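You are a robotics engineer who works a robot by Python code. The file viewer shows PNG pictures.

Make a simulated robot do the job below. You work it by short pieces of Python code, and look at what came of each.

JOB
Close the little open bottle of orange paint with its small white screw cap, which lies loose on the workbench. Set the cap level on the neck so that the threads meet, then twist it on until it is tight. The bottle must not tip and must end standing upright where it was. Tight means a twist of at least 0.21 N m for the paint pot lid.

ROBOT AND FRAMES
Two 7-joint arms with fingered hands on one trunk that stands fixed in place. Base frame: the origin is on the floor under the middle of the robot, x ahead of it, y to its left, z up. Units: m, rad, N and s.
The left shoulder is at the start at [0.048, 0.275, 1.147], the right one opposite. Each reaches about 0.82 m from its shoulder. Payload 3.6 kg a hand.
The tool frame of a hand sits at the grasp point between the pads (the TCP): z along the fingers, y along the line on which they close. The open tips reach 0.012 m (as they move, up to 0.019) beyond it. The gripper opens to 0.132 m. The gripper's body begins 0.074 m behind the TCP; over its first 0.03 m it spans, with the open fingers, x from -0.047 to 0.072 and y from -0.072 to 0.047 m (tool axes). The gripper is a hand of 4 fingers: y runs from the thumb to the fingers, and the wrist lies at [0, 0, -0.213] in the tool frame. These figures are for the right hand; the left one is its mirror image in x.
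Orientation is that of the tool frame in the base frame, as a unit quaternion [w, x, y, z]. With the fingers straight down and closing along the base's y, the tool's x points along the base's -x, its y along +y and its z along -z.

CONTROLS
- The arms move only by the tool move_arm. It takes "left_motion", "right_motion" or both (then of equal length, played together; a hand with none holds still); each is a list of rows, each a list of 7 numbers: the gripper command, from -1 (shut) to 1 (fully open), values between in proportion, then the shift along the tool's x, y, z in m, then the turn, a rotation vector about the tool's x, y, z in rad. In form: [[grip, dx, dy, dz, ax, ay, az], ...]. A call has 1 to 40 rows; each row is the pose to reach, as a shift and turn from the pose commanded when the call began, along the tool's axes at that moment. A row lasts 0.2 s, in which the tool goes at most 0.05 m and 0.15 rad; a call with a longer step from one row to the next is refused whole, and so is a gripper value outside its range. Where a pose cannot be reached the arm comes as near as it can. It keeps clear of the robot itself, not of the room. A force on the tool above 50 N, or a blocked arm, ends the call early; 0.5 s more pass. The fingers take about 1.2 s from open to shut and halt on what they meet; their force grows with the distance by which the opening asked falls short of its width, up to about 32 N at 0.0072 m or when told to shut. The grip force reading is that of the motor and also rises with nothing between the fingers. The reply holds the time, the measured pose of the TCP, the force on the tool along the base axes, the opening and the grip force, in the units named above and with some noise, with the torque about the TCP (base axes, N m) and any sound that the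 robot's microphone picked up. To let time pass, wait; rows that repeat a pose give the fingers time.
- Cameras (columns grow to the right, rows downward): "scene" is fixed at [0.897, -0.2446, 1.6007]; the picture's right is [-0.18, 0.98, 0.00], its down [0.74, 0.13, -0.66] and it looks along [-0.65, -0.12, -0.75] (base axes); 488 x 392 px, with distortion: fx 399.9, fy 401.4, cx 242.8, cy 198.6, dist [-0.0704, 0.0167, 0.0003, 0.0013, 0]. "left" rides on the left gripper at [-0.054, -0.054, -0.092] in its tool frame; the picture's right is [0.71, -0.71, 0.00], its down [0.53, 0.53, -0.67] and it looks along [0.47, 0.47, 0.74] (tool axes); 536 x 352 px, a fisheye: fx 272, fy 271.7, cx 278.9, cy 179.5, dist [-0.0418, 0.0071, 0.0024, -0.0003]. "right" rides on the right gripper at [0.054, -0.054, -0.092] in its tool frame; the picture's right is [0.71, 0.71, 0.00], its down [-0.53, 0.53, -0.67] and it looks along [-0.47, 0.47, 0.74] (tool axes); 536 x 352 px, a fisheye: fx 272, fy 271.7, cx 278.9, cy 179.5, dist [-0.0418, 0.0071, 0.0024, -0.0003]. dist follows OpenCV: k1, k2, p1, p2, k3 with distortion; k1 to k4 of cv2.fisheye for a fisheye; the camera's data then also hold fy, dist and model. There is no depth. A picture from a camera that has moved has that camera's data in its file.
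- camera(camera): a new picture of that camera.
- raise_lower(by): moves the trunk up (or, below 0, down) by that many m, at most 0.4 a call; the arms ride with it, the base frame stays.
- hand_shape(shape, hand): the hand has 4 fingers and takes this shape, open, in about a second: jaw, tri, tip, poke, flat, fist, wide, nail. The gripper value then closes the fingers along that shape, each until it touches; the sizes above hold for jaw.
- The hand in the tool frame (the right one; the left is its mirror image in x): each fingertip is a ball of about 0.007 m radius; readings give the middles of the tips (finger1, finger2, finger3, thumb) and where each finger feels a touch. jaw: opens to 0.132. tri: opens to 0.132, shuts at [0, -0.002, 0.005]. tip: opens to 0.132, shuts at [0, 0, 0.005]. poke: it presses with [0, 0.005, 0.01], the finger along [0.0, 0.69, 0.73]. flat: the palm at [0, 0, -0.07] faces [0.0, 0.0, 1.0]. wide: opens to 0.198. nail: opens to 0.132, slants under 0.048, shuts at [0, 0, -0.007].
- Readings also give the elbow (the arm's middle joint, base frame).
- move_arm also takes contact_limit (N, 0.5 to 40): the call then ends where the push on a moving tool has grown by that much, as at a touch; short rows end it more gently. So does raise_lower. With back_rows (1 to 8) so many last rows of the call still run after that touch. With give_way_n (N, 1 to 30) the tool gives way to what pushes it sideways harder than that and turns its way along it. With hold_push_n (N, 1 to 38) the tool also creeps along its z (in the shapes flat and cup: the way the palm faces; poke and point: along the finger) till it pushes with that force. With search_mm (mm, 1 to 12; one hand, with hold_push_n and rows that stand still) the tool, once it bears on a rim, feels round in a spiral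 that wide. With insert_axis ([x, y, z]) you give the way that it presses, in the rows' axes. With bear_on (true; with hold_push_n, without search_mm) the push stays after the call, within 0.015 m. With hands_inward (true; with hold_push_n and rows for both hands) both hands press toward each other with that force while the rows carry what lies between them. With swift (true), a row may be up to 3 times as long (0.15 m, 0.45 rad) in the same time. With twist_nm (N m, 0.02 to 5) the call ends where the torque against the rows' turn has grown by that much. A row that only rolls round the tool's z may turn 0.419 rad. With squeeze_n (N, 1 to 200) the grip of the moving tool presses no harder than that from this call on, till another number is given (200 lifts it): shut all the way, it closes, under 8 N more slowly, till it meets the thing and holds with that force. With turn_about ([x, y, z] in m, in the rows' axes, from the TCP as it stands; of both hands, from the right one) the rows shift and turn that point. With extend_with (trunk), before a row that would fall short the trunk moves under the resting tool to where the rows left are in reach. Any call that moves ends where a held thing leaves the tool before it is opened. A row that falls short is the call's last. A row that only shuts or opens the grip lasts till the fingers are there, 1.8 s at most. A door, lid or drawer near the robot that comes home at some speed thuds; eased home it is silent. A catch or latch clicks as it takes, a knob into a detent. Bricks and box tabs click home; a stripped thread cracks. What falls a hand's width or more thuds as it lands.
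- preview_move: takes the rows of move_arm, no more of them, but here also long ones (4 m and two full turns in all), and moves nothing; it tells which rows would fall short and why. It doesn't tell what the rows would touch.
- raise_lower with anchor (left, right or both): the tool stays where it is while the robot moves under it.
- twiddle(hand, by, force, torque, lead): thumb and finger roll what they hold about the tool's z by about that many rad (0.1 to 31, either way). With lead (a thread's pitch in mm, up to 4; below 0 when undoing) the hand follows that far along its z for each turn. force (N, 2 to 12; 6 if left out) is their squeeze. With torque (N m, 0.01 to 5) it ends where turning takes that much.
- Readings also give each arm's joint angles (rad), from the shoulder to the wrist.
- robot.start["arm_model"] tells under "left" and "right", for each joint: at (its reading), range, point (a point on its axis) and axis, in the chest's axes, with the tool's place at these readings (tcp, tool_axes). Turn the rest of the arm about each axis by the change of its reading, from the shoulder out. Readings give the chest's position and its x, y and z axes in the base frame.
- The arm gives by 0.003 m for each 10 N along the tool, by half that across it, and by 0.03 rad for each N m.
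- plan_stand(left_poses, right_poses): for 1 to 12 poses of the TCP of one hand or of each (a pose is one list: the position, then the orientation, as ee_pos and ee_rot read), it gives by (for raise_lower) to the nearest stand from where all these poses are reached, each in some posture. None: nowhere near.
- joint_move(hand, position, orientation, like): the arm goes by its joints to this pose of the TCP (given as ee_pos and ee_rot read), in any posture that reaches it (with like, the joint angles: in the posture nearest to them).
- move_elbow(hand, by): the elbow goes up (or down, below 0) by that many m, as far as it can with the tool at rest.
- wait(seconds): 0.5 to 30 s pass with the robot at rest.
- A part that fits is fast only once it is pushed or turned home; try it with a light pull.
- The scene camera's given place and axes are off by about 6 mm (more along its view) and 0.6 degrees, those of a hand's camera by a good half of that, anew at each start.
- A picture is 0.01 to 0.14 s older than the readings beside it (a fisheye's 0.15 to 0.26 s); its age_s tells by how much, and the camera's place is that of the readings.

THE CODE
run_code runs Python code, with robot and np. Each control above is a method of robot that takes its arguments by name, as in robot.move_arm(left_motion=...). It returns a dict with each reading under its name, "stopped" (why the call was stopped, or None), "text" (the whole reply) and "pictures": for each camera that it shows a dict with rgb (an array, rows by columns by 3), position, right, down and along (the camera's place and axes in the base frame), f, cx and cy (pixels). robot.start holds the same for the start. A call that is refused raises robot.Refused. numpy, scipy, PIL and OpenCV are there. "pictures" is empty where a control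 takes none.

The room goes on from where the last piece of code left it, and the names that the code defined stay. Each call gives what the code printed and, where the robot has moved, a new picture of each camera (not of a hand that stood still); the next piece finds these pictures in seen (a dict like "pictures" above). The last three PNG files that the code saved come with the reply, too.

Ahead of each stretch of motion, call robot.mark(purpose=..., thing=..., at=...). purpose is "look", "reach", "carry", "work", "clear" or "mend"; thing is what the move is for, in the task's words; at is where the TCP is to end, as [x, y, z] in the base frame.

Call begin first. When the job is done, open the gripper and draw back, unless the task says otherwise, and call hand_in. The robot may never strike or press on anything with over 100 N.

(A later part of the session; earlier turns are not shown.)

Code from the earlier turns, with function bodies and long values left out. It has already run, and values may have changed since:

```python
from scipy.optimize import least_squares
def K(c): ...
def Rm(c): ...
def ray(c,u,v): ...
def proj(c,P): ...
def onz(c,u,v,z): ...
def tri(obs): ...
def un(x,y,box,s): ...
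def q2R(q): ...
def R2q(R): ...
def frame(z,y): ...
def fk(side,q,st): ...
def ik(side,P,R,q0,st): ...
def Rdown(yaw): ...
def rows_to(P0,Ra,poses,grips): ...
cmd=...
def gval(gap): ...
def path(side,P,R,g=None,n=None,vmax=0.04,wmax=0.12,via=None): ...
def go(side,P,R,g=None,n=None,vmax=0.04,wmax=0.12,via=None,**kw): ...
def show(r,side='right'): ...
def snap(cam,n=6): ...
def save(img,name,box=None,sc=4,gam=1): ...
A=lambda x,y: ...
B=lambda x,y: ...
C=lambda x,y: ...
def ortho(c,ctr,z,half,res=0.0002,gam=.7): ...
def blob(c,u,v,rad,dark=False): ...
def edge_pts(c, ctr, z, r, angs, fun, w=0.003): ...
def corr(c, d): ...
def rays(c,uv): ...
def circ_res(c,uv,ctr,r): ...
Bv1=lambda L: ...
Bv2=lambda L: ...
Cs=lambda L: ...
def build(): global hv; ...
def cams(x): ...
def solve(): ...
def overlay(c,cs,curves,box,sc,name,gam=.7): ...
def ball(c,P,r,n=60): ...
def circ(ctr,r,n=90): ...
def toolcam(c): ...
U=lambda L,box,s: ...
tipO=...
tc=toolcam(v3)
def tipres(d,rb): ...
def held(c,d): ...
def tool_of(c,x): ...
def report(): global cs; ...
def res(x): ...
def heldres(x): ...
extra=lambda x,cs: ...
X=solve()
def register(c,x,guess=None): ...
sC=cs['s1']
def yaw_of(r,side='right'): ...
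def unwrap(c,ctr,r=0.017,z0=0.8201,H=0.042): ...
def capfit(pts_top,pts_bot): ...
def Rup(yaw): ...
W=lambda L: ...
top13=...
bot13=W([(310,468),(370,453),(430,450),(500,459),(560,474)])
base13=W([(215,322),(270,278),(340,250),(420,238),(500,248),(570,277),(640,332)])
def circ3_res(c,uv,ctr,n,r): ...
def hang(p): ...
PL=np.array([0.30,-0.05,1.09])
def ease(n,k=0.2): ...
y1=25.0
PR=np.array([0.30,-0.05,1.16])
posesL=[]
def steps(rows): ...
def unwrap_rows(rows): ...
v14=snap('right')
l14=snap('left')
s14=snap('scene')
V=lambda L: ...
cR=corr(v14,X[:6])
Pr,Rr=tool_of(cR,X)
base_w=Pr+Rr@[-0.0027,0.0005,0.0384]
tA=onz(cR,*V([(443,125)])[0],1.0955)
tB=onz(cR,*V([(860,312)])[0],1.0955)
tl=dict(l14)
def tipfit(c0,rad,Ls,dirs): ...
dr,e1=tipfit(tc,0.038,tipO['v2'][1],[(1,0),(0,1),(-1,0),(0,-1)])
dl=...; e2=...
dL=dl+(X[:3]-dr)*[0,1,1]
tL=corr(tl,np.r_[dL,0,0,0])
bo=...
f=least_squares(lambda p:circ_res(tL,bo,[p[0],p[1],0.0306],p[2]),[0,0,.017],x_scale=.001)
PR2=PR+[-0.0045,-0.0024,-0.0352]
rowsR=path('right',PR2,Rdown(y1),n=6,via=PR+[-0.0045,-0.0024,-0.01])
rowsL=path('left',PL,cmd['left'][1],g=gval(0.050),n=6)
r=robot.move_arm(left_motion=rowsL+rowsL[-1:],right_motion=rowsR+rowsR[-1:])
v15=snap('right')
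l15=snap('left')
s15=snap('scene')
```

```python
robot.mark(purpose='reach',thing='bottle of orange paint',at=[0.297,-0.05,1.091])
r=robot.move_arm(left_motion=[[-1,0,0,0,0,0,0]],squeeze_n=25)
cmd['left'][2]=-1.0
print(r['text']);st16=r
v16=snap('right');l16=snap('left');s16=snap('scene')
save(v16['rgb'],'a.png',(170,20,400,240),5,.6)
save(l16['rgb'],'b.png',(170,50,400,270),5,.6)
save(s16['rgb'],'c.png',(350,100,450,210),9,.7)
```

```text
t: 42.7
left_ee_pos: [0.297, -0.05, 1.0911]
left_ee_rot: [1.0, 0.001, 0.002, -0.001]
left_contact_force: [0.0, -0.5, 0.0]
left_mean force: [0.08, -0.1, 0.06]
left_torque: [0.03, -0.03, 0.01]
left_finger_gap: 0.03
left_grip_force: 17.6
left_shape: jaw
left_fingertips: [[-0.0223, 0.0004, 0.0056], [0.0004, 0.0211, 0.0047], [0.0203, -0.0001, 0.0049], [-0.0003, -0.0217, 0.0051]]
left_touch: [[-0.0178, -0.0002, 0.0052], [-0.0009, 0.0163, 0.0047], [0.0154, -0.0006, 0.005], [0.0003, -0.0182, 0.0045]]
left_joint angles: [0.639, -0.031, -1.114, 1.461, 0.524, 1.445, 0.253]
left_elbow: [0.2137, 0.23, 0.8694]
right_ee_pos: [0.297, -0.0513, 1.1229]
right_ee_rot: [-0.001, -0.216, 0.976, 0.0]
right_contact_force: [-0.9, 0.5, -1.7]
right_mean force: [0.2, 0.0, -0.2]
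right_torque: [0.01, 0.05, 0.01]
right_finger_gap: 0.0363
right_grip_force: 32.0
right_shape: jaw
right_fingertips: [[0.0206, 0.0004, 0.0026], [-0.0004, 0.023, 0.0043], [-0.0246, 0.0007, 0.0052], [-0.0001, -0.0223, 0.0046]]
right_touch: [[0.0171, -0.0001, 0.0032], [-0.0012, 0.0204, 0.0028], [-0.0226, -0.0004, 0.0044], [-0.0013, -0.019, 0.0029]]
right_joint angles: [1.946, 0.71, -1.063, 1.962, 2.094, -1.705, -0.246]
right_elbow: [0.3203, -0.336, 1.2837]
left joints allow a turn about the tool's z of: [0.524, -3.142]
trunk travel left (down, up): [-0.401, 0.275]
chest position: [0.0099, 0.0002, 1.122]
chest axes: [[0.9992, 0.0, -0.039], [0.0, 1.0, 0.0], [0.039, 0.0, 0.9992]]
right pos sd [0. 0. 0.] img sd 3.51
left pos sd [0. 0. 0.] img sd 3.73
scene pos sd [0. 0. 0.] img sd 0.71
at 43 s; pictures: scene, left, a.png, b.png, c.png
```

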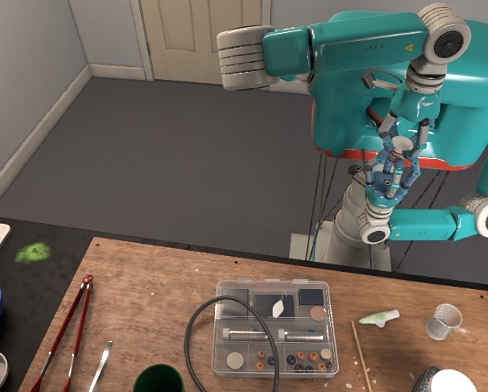

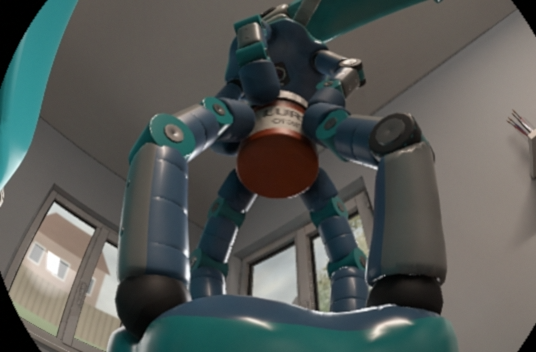

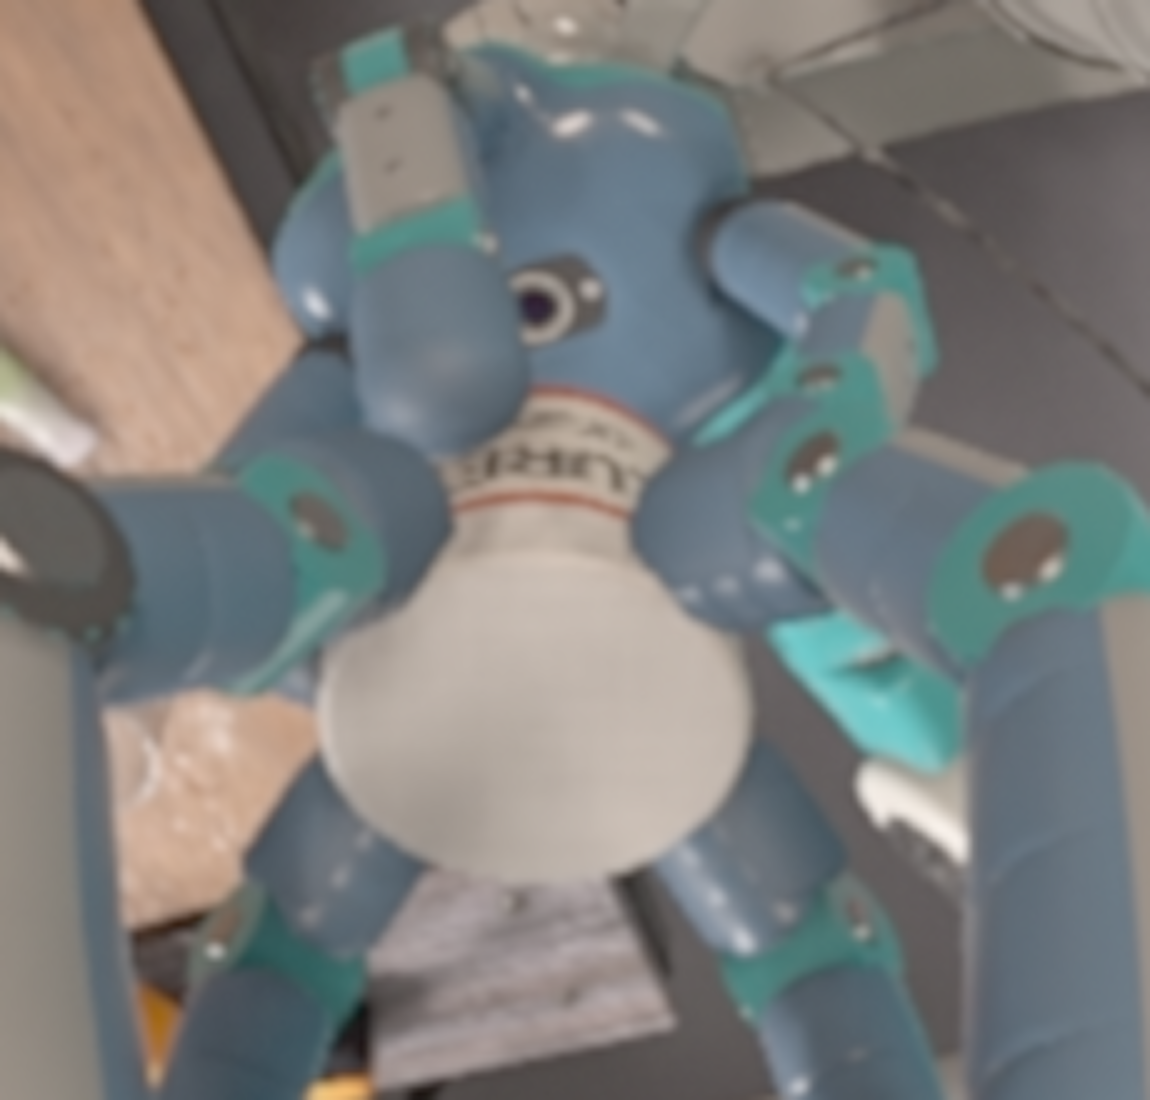

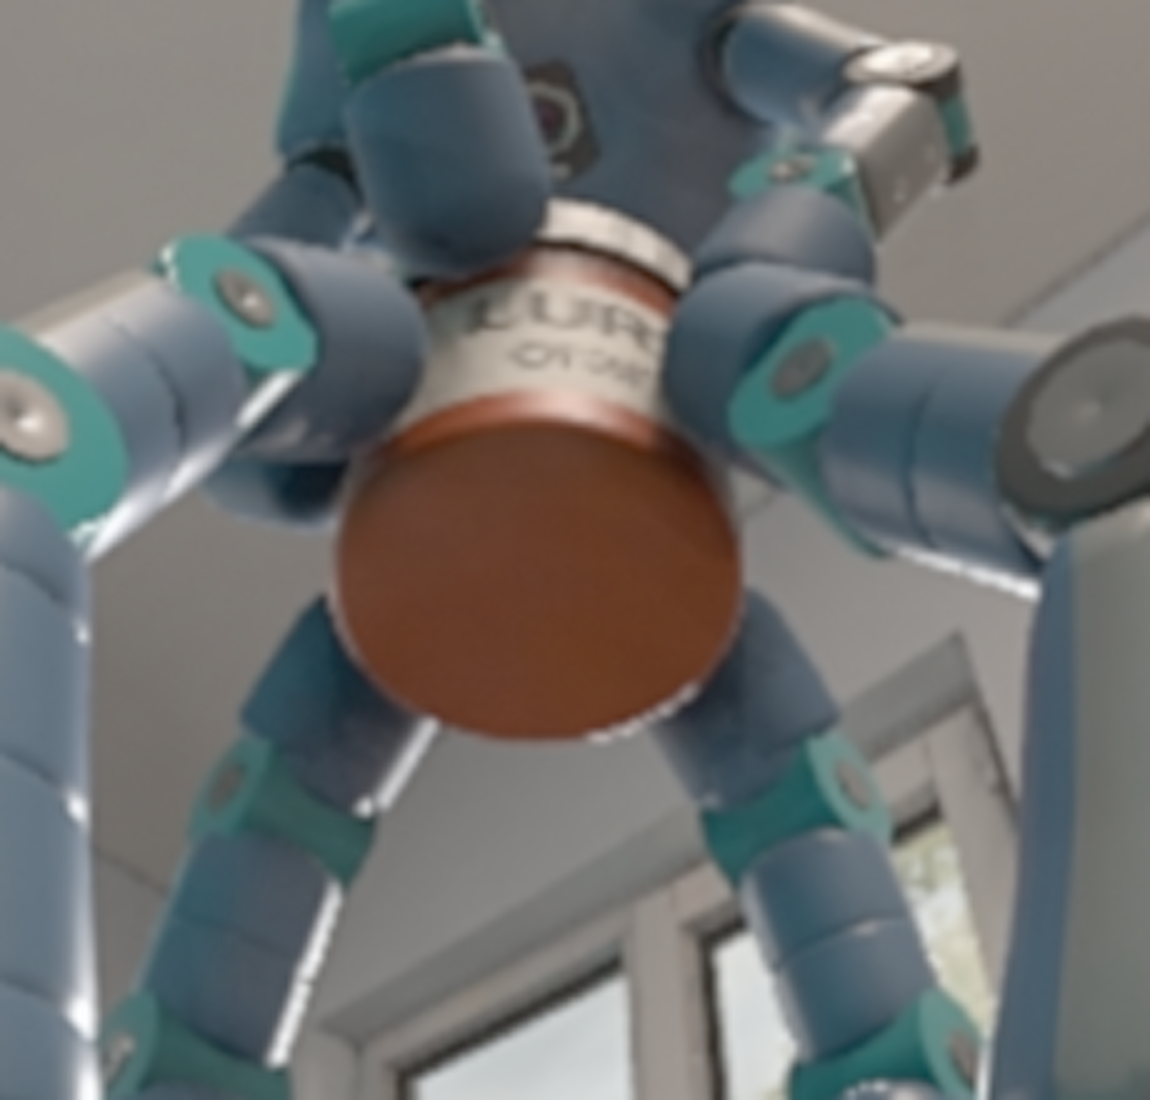

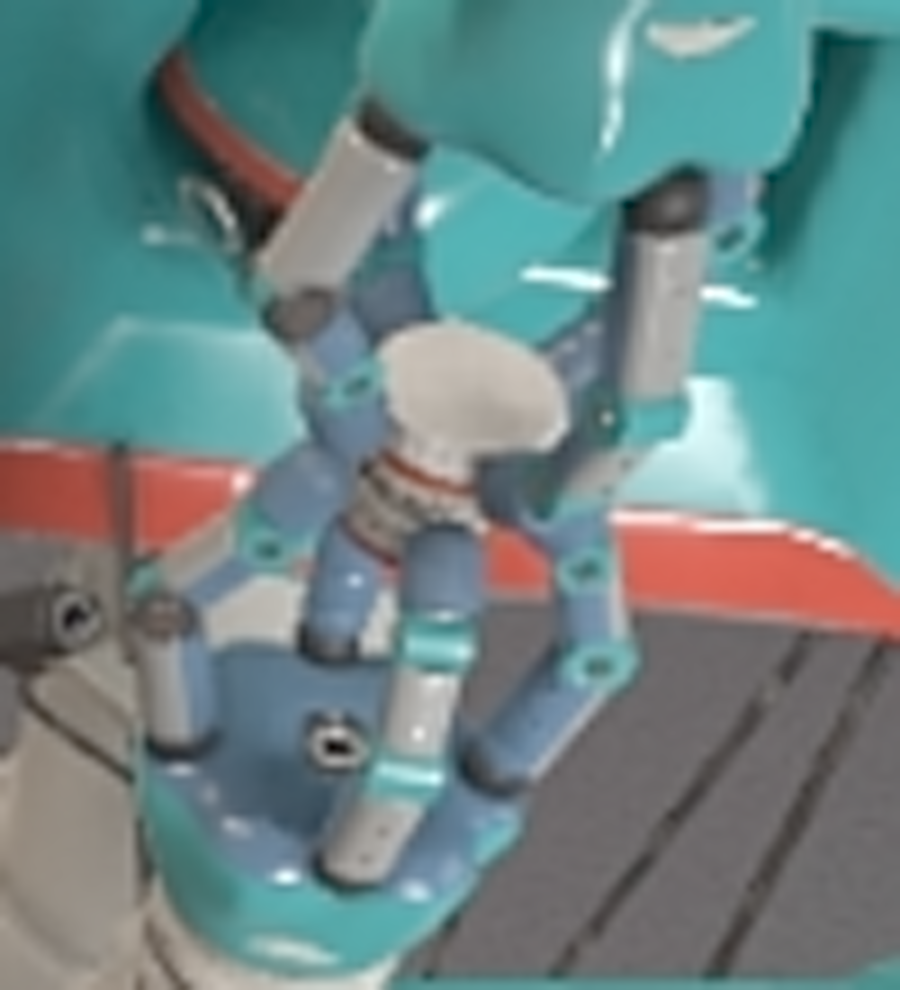

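```python
robot.mark(purpose='work',thing='white screw cap',at=[0.297,-0.051,1.122])
th=np.cumsum([0.05]+[0.09]*34)
rows=[[-1,0,0,float(0.0002*a),0,0,float(a)] for a in th]
r=robot.move_arm(right_motion=rows,turn_about=[-0.0027,0.0007,0.004],twist_nm=0.16)
print(r['text']);st17=r;print('yaw',yaw_of(r))
v17=snap('right');l17=snap('left');s17=snap('scene')
save(v17['rgb'],'a.png',(170,20,400,240),5,.6)
save(l17['rgb'],'b.png',(170,50,400,270),5,.6)
save(s17['rgb'],'c.png',(350,100,450,210),9,.7)
```

```text
t: 44.0
left_ee_pos: [0.2988, -0.0499, 1.0908]
left_ee_rot: [1.0, 0.002, 0.001, -0.006]
left_contact_force: [1.3, -0.4, 0.6]
left_torque: [0.03, -0.05, -0.06]
left_finger_gap: 0.0306
left_grip_force: 25.1
left_shape: jaw
left_fingertips: [[-0.0223, 0.0004, 0.0056], [0.0006, 0.0197, 0.0065], [0.0204, 0.0001, 0.0039], [-0.0003, -0.0215, 0.0035]]
left_touch: [[-0.0187, -0.0009, 0.0057], [-0.0008, 0.0157, 0.0053], [0.0167, 0.0, 0.0044], [-0.0009, -0.0184, 0.0045]]
left_joint angles: [0.641, -0.031, -1.117, 1.459, 0.524, 1.447, 0.26]
left_elbow: [0.2137, 0.23, 0.8694]
right_ee_pos: [0.2957, -0.051, 1.1218]
right_ee_rot: [-0.001, -0.127, 0.992, 0.001]
right_contact_force: [0.0, 1.1, -1.2]
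right_torque: [0.02, 0.05, 0.05]
right_finger_gap: 0.0363
right_grip_force: 31.6
right_shape: jaw
right_fingertips: [[0.0206, 0.0004, 0.0026], [-0.0004, 0.023, 0.0043], [-0.0246, 0.0007, 0.0052], [-0.0001, -0.0223, 0.0046]]
right_touch: [[0.0169, 0.0002, 0.0027], [-0.0008, 0.0204, 0.0024], [-0.0216, 0.0005, 0.0039], [-0.0018, -0.0188, 0.0029]]
right_joint angles: [1.962, 0.723, -1.086, 1.969, 2.105, -1.682, -0.075]
right_elbow: [0.3214, -0.3351, 1.2892]
right joints allow a turn about the tool's z of: [3.84, -2.967]
trunk travel left (down, up): [-0.4, 0.276]
chest position: [0.0099, 0.0002, 1.122]
chest axes: [[0.9992, 0.0, -0.039], [0.0, 1.0, 0.0], [0.039, 0.0, 0.9992]]
stopped in row 4 (right hand): the torque grew by the amount asked; the commanded pose is now the measured one
yaw 14.591231169113852
right pos sd [0. 0. 0.] img sd 3.47
left pos sd [0. 0. 0.] img sd 2.2
scene pos sd [0. 0. 0.] img sd 0.71
at 44 s; pictures: scene, right, a.png, b.png, c.png
```

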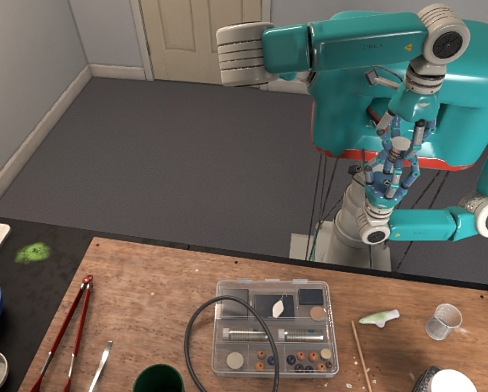

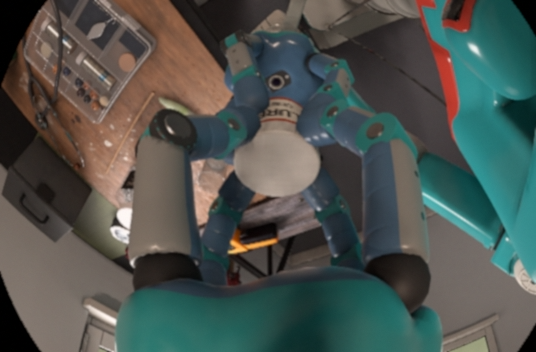

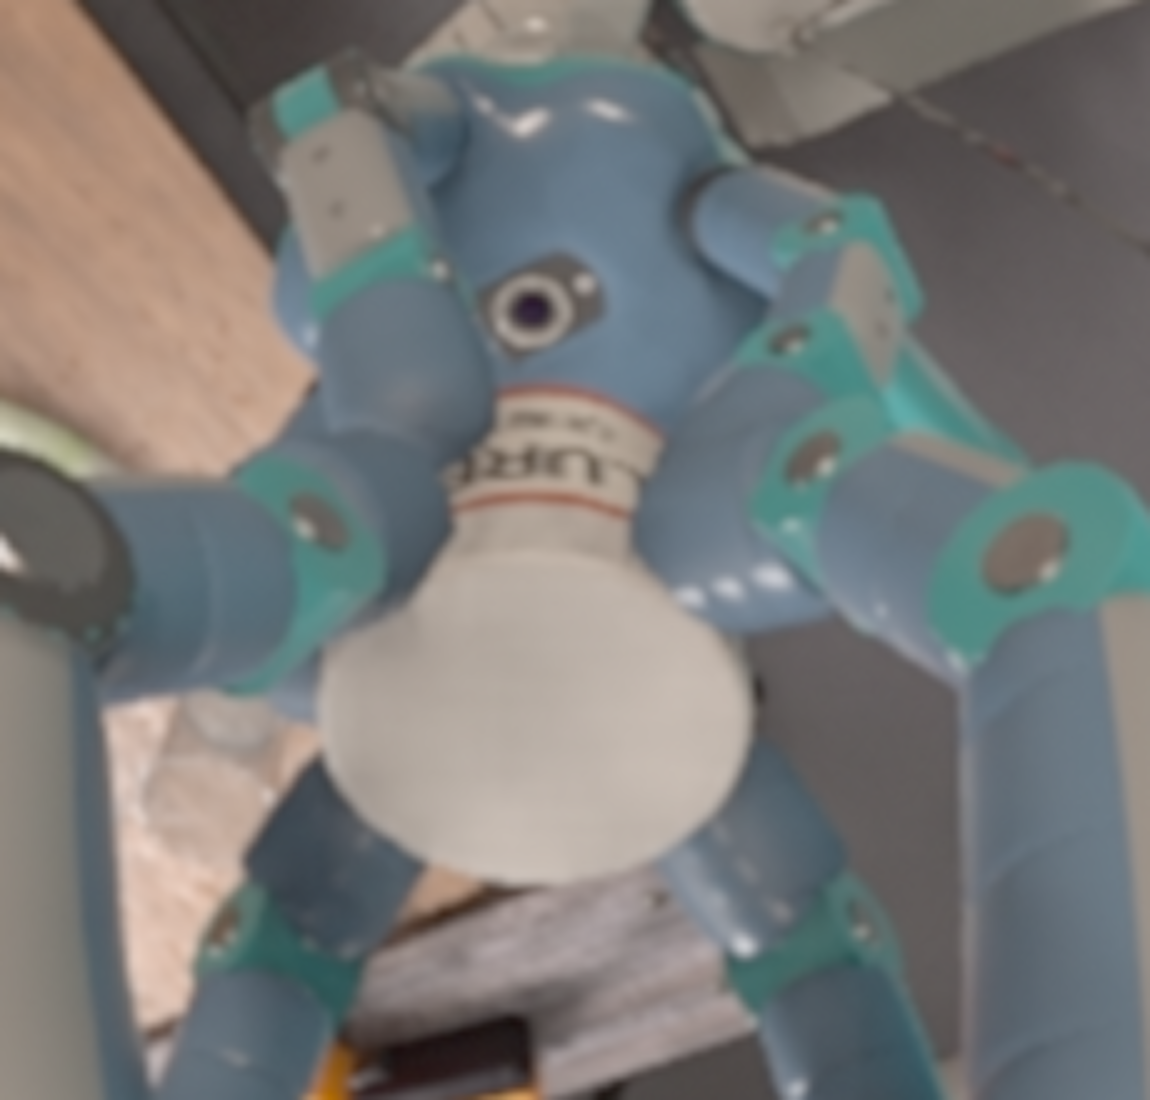

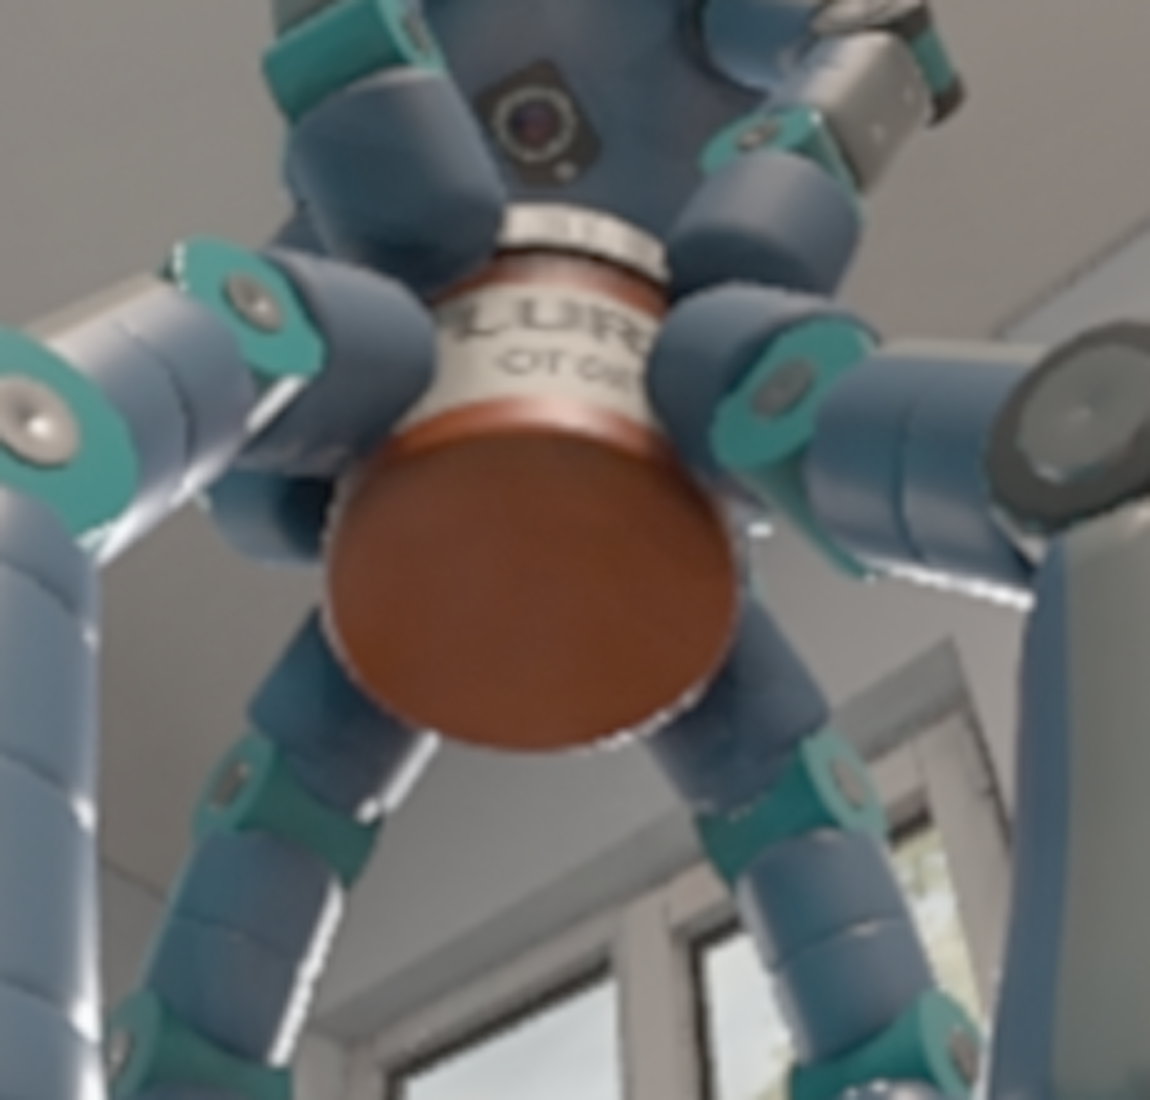

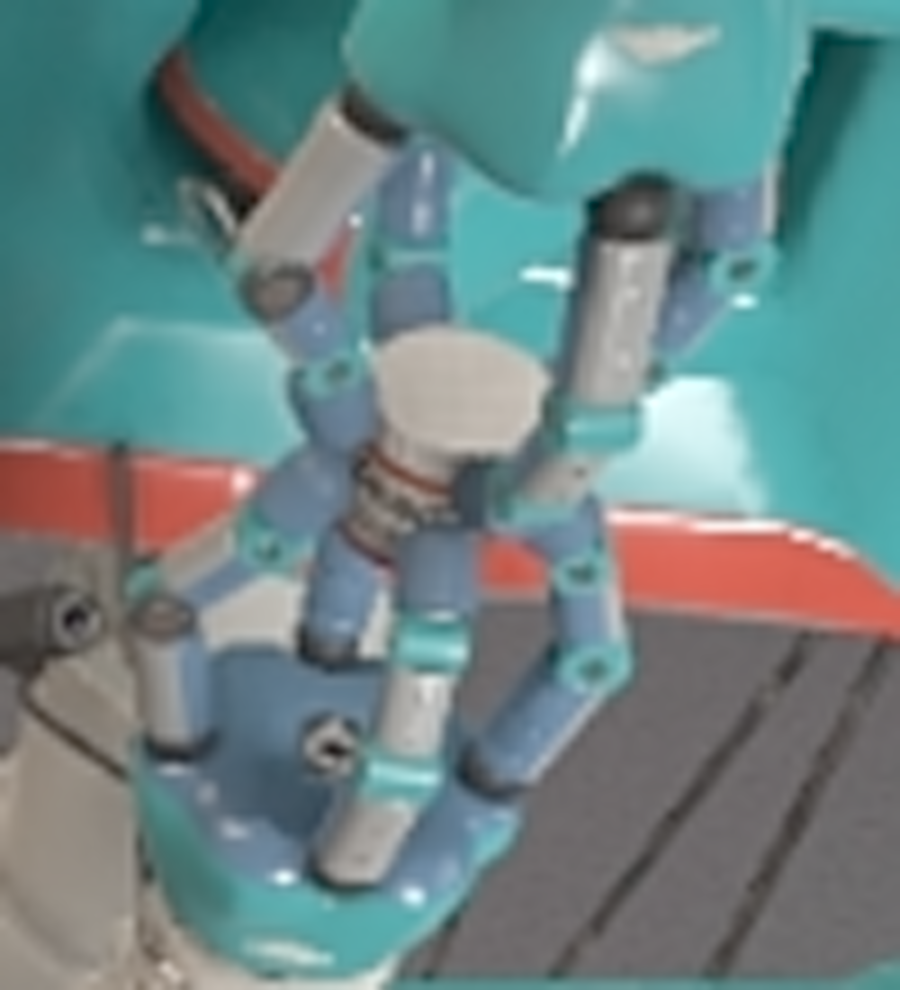

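```python
save(l14['rgb'],'a.png',(235,60,325,165),11,.5)
save(l15['rgb'],'b.png',(225,75,330,205),9,.5)
save(s14['rgb'],'c.png',(383,115,430,158),22,.8)
```

```text
at 44 s; pictures: a.png, b.png, c.png
```

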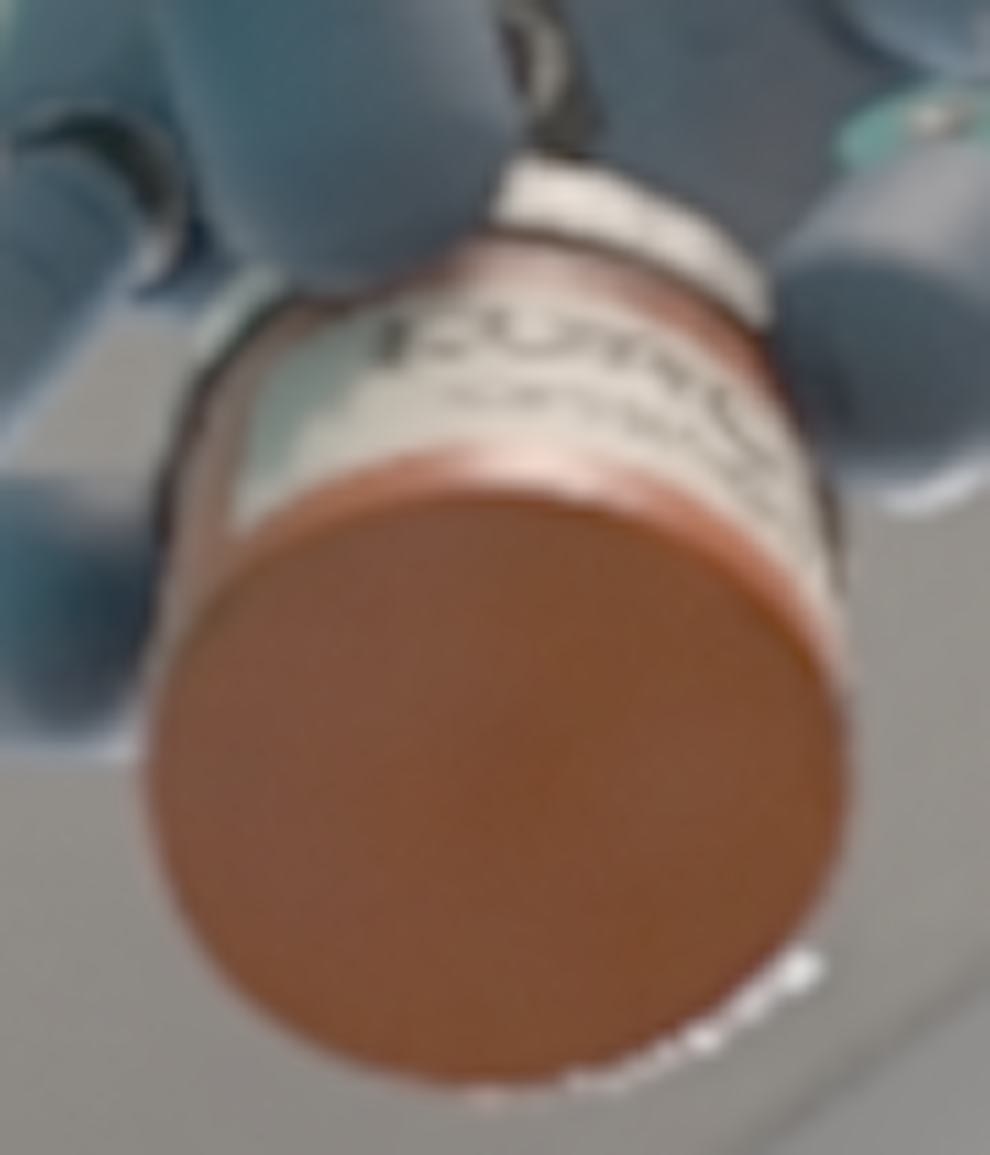

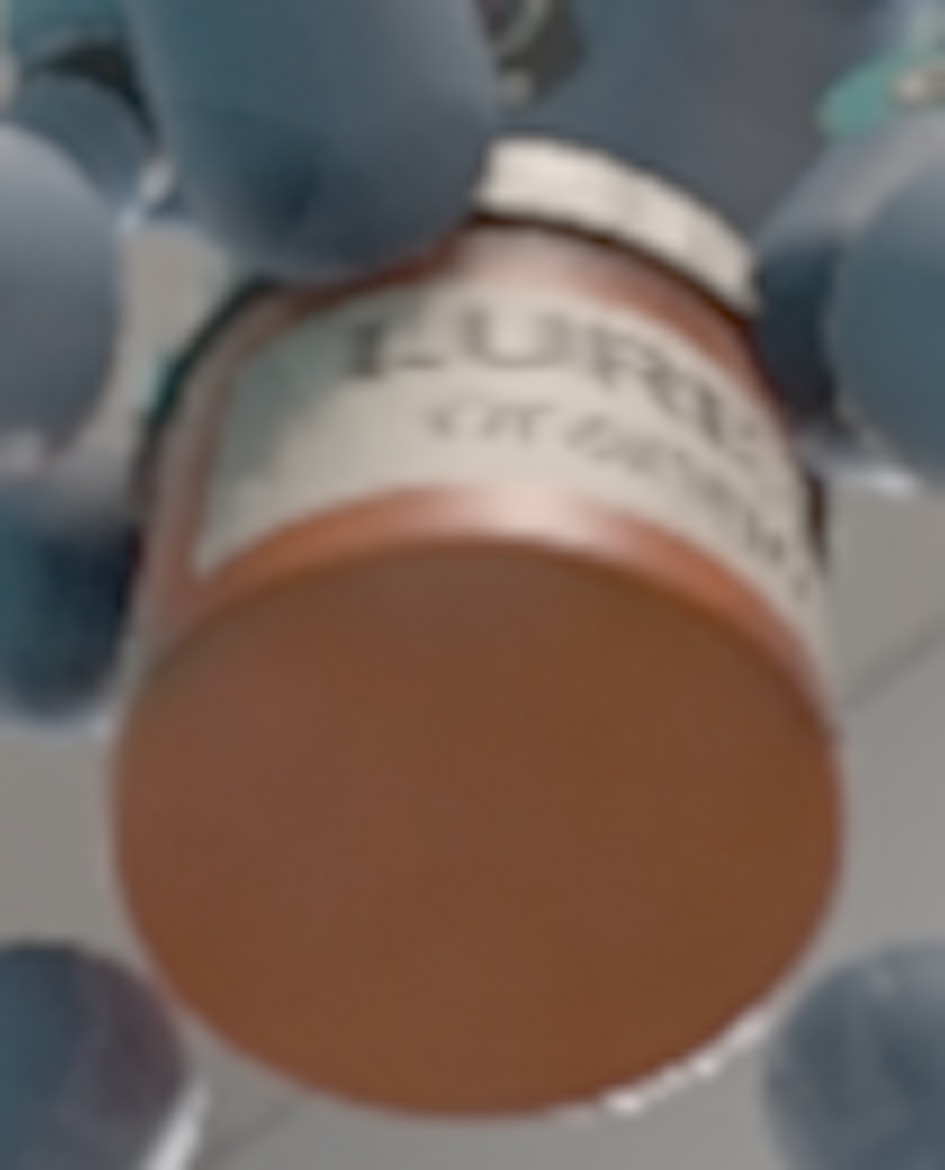

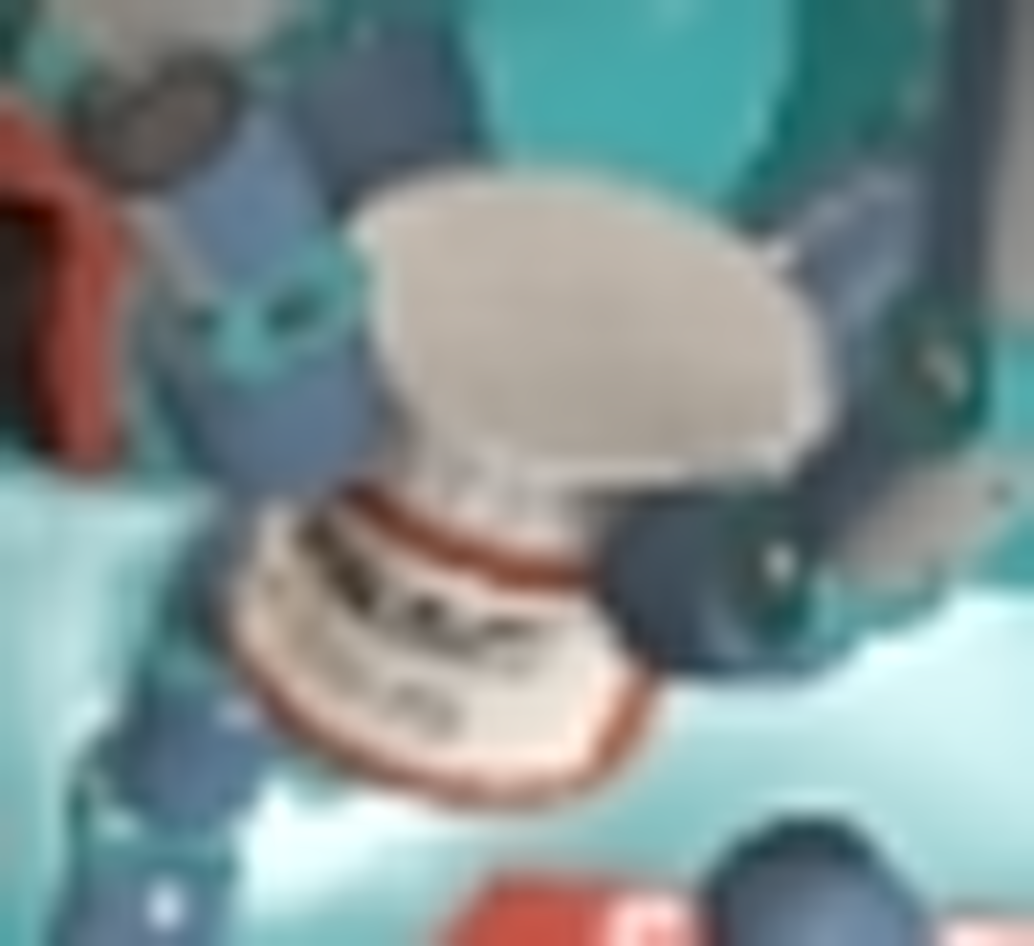

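```python
La=lambda L:U(L,(235,60),11);Lb=lambda L:U(L,(225,75),9);Sc=lambda L:U(L,(383,115),22)
cL14=corr(l14,np.r_[0,0.004,-0.004,0,0,0]);cL15=corr(l15,np.r_[0,0.004,-0.004,0,0,0]);cS=dict(sC);cS['rgb']=s14['rgb'];cR=corr(v14,X[:6])
obs={'l14':(cL14,{'base':La([(145,780),(175,900),(250,1010),(360,1075),(490,1097),(640,1068),(760,995),(830,885),(853,770),(800,625),(720,548),(610,502),(500,490),(390,503),(280,550),(190,635)]),
  'lb':La([(245,528),(310,485),(400,456),(500,444),(620,462),(700,497),(780,560)]),
  'lt':La([(280,350),(340,320),(400,302),(600,302),(680,340),(750,392)]),
  'cb':La([(510,222),(580,233),(660,263),(720,298),(755,325),(265,305),(225,345),(195,380),(845,560),(835,490)]),
  'ct':La([(535,157),(600,166),(680,201),(750,257),(255,272),(205,322)])}),
 'l15':(cL15,{'base':Lb([(110,800),(135,935),(215,1045),(330,1100),(470,1121),(580,1110),(720,1055),(815,940),(847,820),(800,685),(700,595),(580,547),(470,536),(360,550),(250,597),(160,675)]),
  'lb':Lb([(210,568),(290,520),(380,492),(480,483),(600,500),(700,547),(780,612)]),
  'lt':Lb([(250,355),(330,310),(400,288),(600,293),(680,335),(750,392)]),
  'cb':Lb([(490,208),(560,215),(640,245),(700,282),(740,315),(245,282),(195,340),(160,395),(138,455),(828,540),(822,490)]),
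  'ct':Lb([(510,138),(580,146),(660,180),(730,235),(235,255),(185,315)])}),
 'v13':(None,{'ct':top13,'cb':bot13,'base':base13,'lt':W([(310,448),(370,435),(430,433),(500,441),(560,457)]),'lb':W([(235,330),(285,290),(350,263),(420,255),(495,264),(565,293),(630,343)])}),
 's14':(cS,{'ct':Sc([(360,215),(430,177),(530,167),(640,187),(740,235),(805,300),(832,380),(790,462),(690,490),(590,488),(490,455)]),'cb':Sc([(370,483),(440,520),(510,550),(580,566)]),'lt':Sc([(345,510),(420,553),(500,585),(570,597)]),'lb':Sc([(250,650),(330,720),(420,765),(510,782),(580,760)]),'base':Sc([(245,685),(320,748),(420,795),(510,810),(590,790),(650,720)])})}
obs['v13']=(cR,obs['v13'][1])
B0={k:np.array([0.3026,-0.049,1.12]) for k in obs};B0['l15']=np.array([0.298,-0.051,1.085])
ks=list(obs)
def model(p):
    nb=np.array([p[0],p[1],1.]);nb/=np.linalg.norm(nb);nc=np.array([p[0]+p[2],p[1]+p[3],1.]);nc/=np.linalg.norm(nc);return nb,nc
def rs(p,fix=False):
    nb,nc=model(p);hb,hl0,hl1,rb,rcap,hc=p[4:10];o=[]
    for i,k in enumerate(ks):
        c,E=obs[k];B=B0[k]+p[12+3*i:15+3*i];C_=B+nb*hb+[p[10],p[11],0]
        G={'base':(B,nb,rb),'lb':(B+nb*hl0,nb,rb+.0002),'lt':(B+nb*hl1,nb,rb+.0002),'cb':(C_,nc,rcap),'ct':(C_+nc*hc,nc,rcap)}
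        for n_,uv in E.items(): o.append(circ3_res(c,uv,*G[n_])/0.45)
        o.append(p[12+3*i:15+3*i]/0.01)
    o+=[[(rcap-0.0199)/0.0002,(hc-0.0081)/0.0005,(rb-0.0169)/0.0004],p[10:12]/0.0004]
    return np.concatenate(o)
f=least_squares(rs,np.r_[0,0,0,0,.032,.003,.024,.017,.02,.008,0,0,np.zeros(12)],x_scale=.001)
sd=np.sqrt(np.diag(np.linalg.inv(f.jac.T@f.jac)))
print('cost',2*f.cost,len(f.fun));print('bottle axis',f.x[:2].round(4),sd[:2].round(4),'cap minus bottle',f.x[2:4].round(4),sd[2:4].round(4),'deg',np.degrees(np.hypot(*f.x[2:4])))
print('cap bottom, label lo, hi, rb, rcap, hcap, offset',f.x[4:12].round(4),sd[4:12].round(4));print(f.x[12:].reshape(-1,3).round(4));pf=f.x
```

```text
cost 167.99567496978767 177
bottle axis [0.0137 0.0003] [0.0048 0.0039] cap minus bottle [ 0.0002 -0.0144] [0.0097 0.0088] deg 0.8251760780332613
cap bottom, label lo, hi, rb, rcap, hcap, offset [0.0301 0.0042 0.0249 0.0174 0.0196 0.009  0.0001 0.0002] [0.0003 0.0002 0.0003 0.0002 0.0002 0.0002 0.0001 0.0001]
[[-0.0033 -0.0001 -0.0031]
 [-0.0025 -0.0003 -0.004 ]
 [-0.0006 -0.0002  0.002 ]
 [-0.0069  0.0018 -0.0051]]
at 44 s; pictures: none, as the robot has not moved
```

```python
robot.mark(purpose='work',thing='white screw cap',at=[0.296,-0.051,1.122])
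th=np.cumsum([0.035]*40)
rows=[[-1,0,0,float(0.0003*a),0,0,float(a)] for a in th]
r=robot.move_arm(right_motion=rows,turn_about=[-0.0027,0.0007,0.004],twist_nm=0.21)
print(r['text']);st18=r;print('yaw',yaw_of(r))
v18=snap('right');l18=snap('left');s18=snap('scene')
save(v18['rgb'],'a.png',(170,20,400,240),5,.6)
save(l18['rgb'],'b.png',(170,50,400,270),5,.6)
save(s18['rgb'],'c.png',(350,100,450,210),9,.7)
```

```text
t: 45.8
left_ee_pos: [0.2989, -0.0507, 1.0907]
left_ee_rot: [1.0, 0.001, 0.002, -0.012]
left_contact_force: [0.8, -0.7, -0.1]
left_torque: [-0.01, -0.03, -0.17]
left_finger_gap: 0.0303
left_grip_force: 24.7
left_shape: jaw
left_fingertips: [[-0.0223, 0.0004, 0.0056], [0.0006, 0.0197, 0.0065], [0.0204, 0.0001, 0.0039], [-0.0003, -0.0215, 0.0035]]
left_touch: [[-0.0194, -0.0008, 0.0047], [-0.0004, 0.0165, 0.0052], [0.0149, 0.0002, 0.0047], [-0.0013, -0.0181, 0.0042]]
left_joint angles: [0.642, -0.03, -1.119, 1.456, 0.527, 1.45, 0.271]
left_elbow: [0.213, 0.2261, 0.8739]
right_ee_pos: [0.2952, -0.0519, 1.1209]
right_ee_rot: [0.0, -0.061, 0.998, 0.002]
right_contact_force: [-0.2, 0.1, 0.4]
right_torque: [-0.02, 0.07, 0.23]
right_finger_gap: 0.0363
right_grip_force: 32.1
right_shape: jaw
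right_fingertips: [[0.0206, 0.0004, 0.0026], [-0.0004, 0.023, 0.0043], [-0.0246, 0.0007, 0.0052], [-0.0001, -0.0223, 0.0046]]
right_touch: [[0.0171, 0.0, 0.0032], [-0.0007, 0.02, 0.003], [-0.0216, -0.0005, 0.0042], [-0.0012, -0.0186, 0.0036]]
right_joint angles: [1.976, 0.73, -1.103, 1.972, 2.108, -1.663, 0.052]
right_elbow: [0.3189, -0.3393, 1.2925]
right joints allow a turn about the tool's z of: [3.665, -3.142]
trunk travel left (down, up): [-0.4, 0.276]
chest position: [0.0099, 0.0001, 1.122]
chest axes: [[0.9992, 0.0, -0.0389], [0.0, 1.0, 0.0001], [0.0389, -0.0001, 0.9992]]
stopped in row 5 (right hand): the torque grew by the amount asked; the commanded pose is now the measured one
yaw 6.995362602397922
right pos sd [0. 0. 0.] img sd 2.98
left pos sd [0. 0. 0.] img sd 3.04
scene pos sd [0. 0. 0.] img sd 0.71
at 46 s; pictures: scene, right, a.png, b.png, c.png
```

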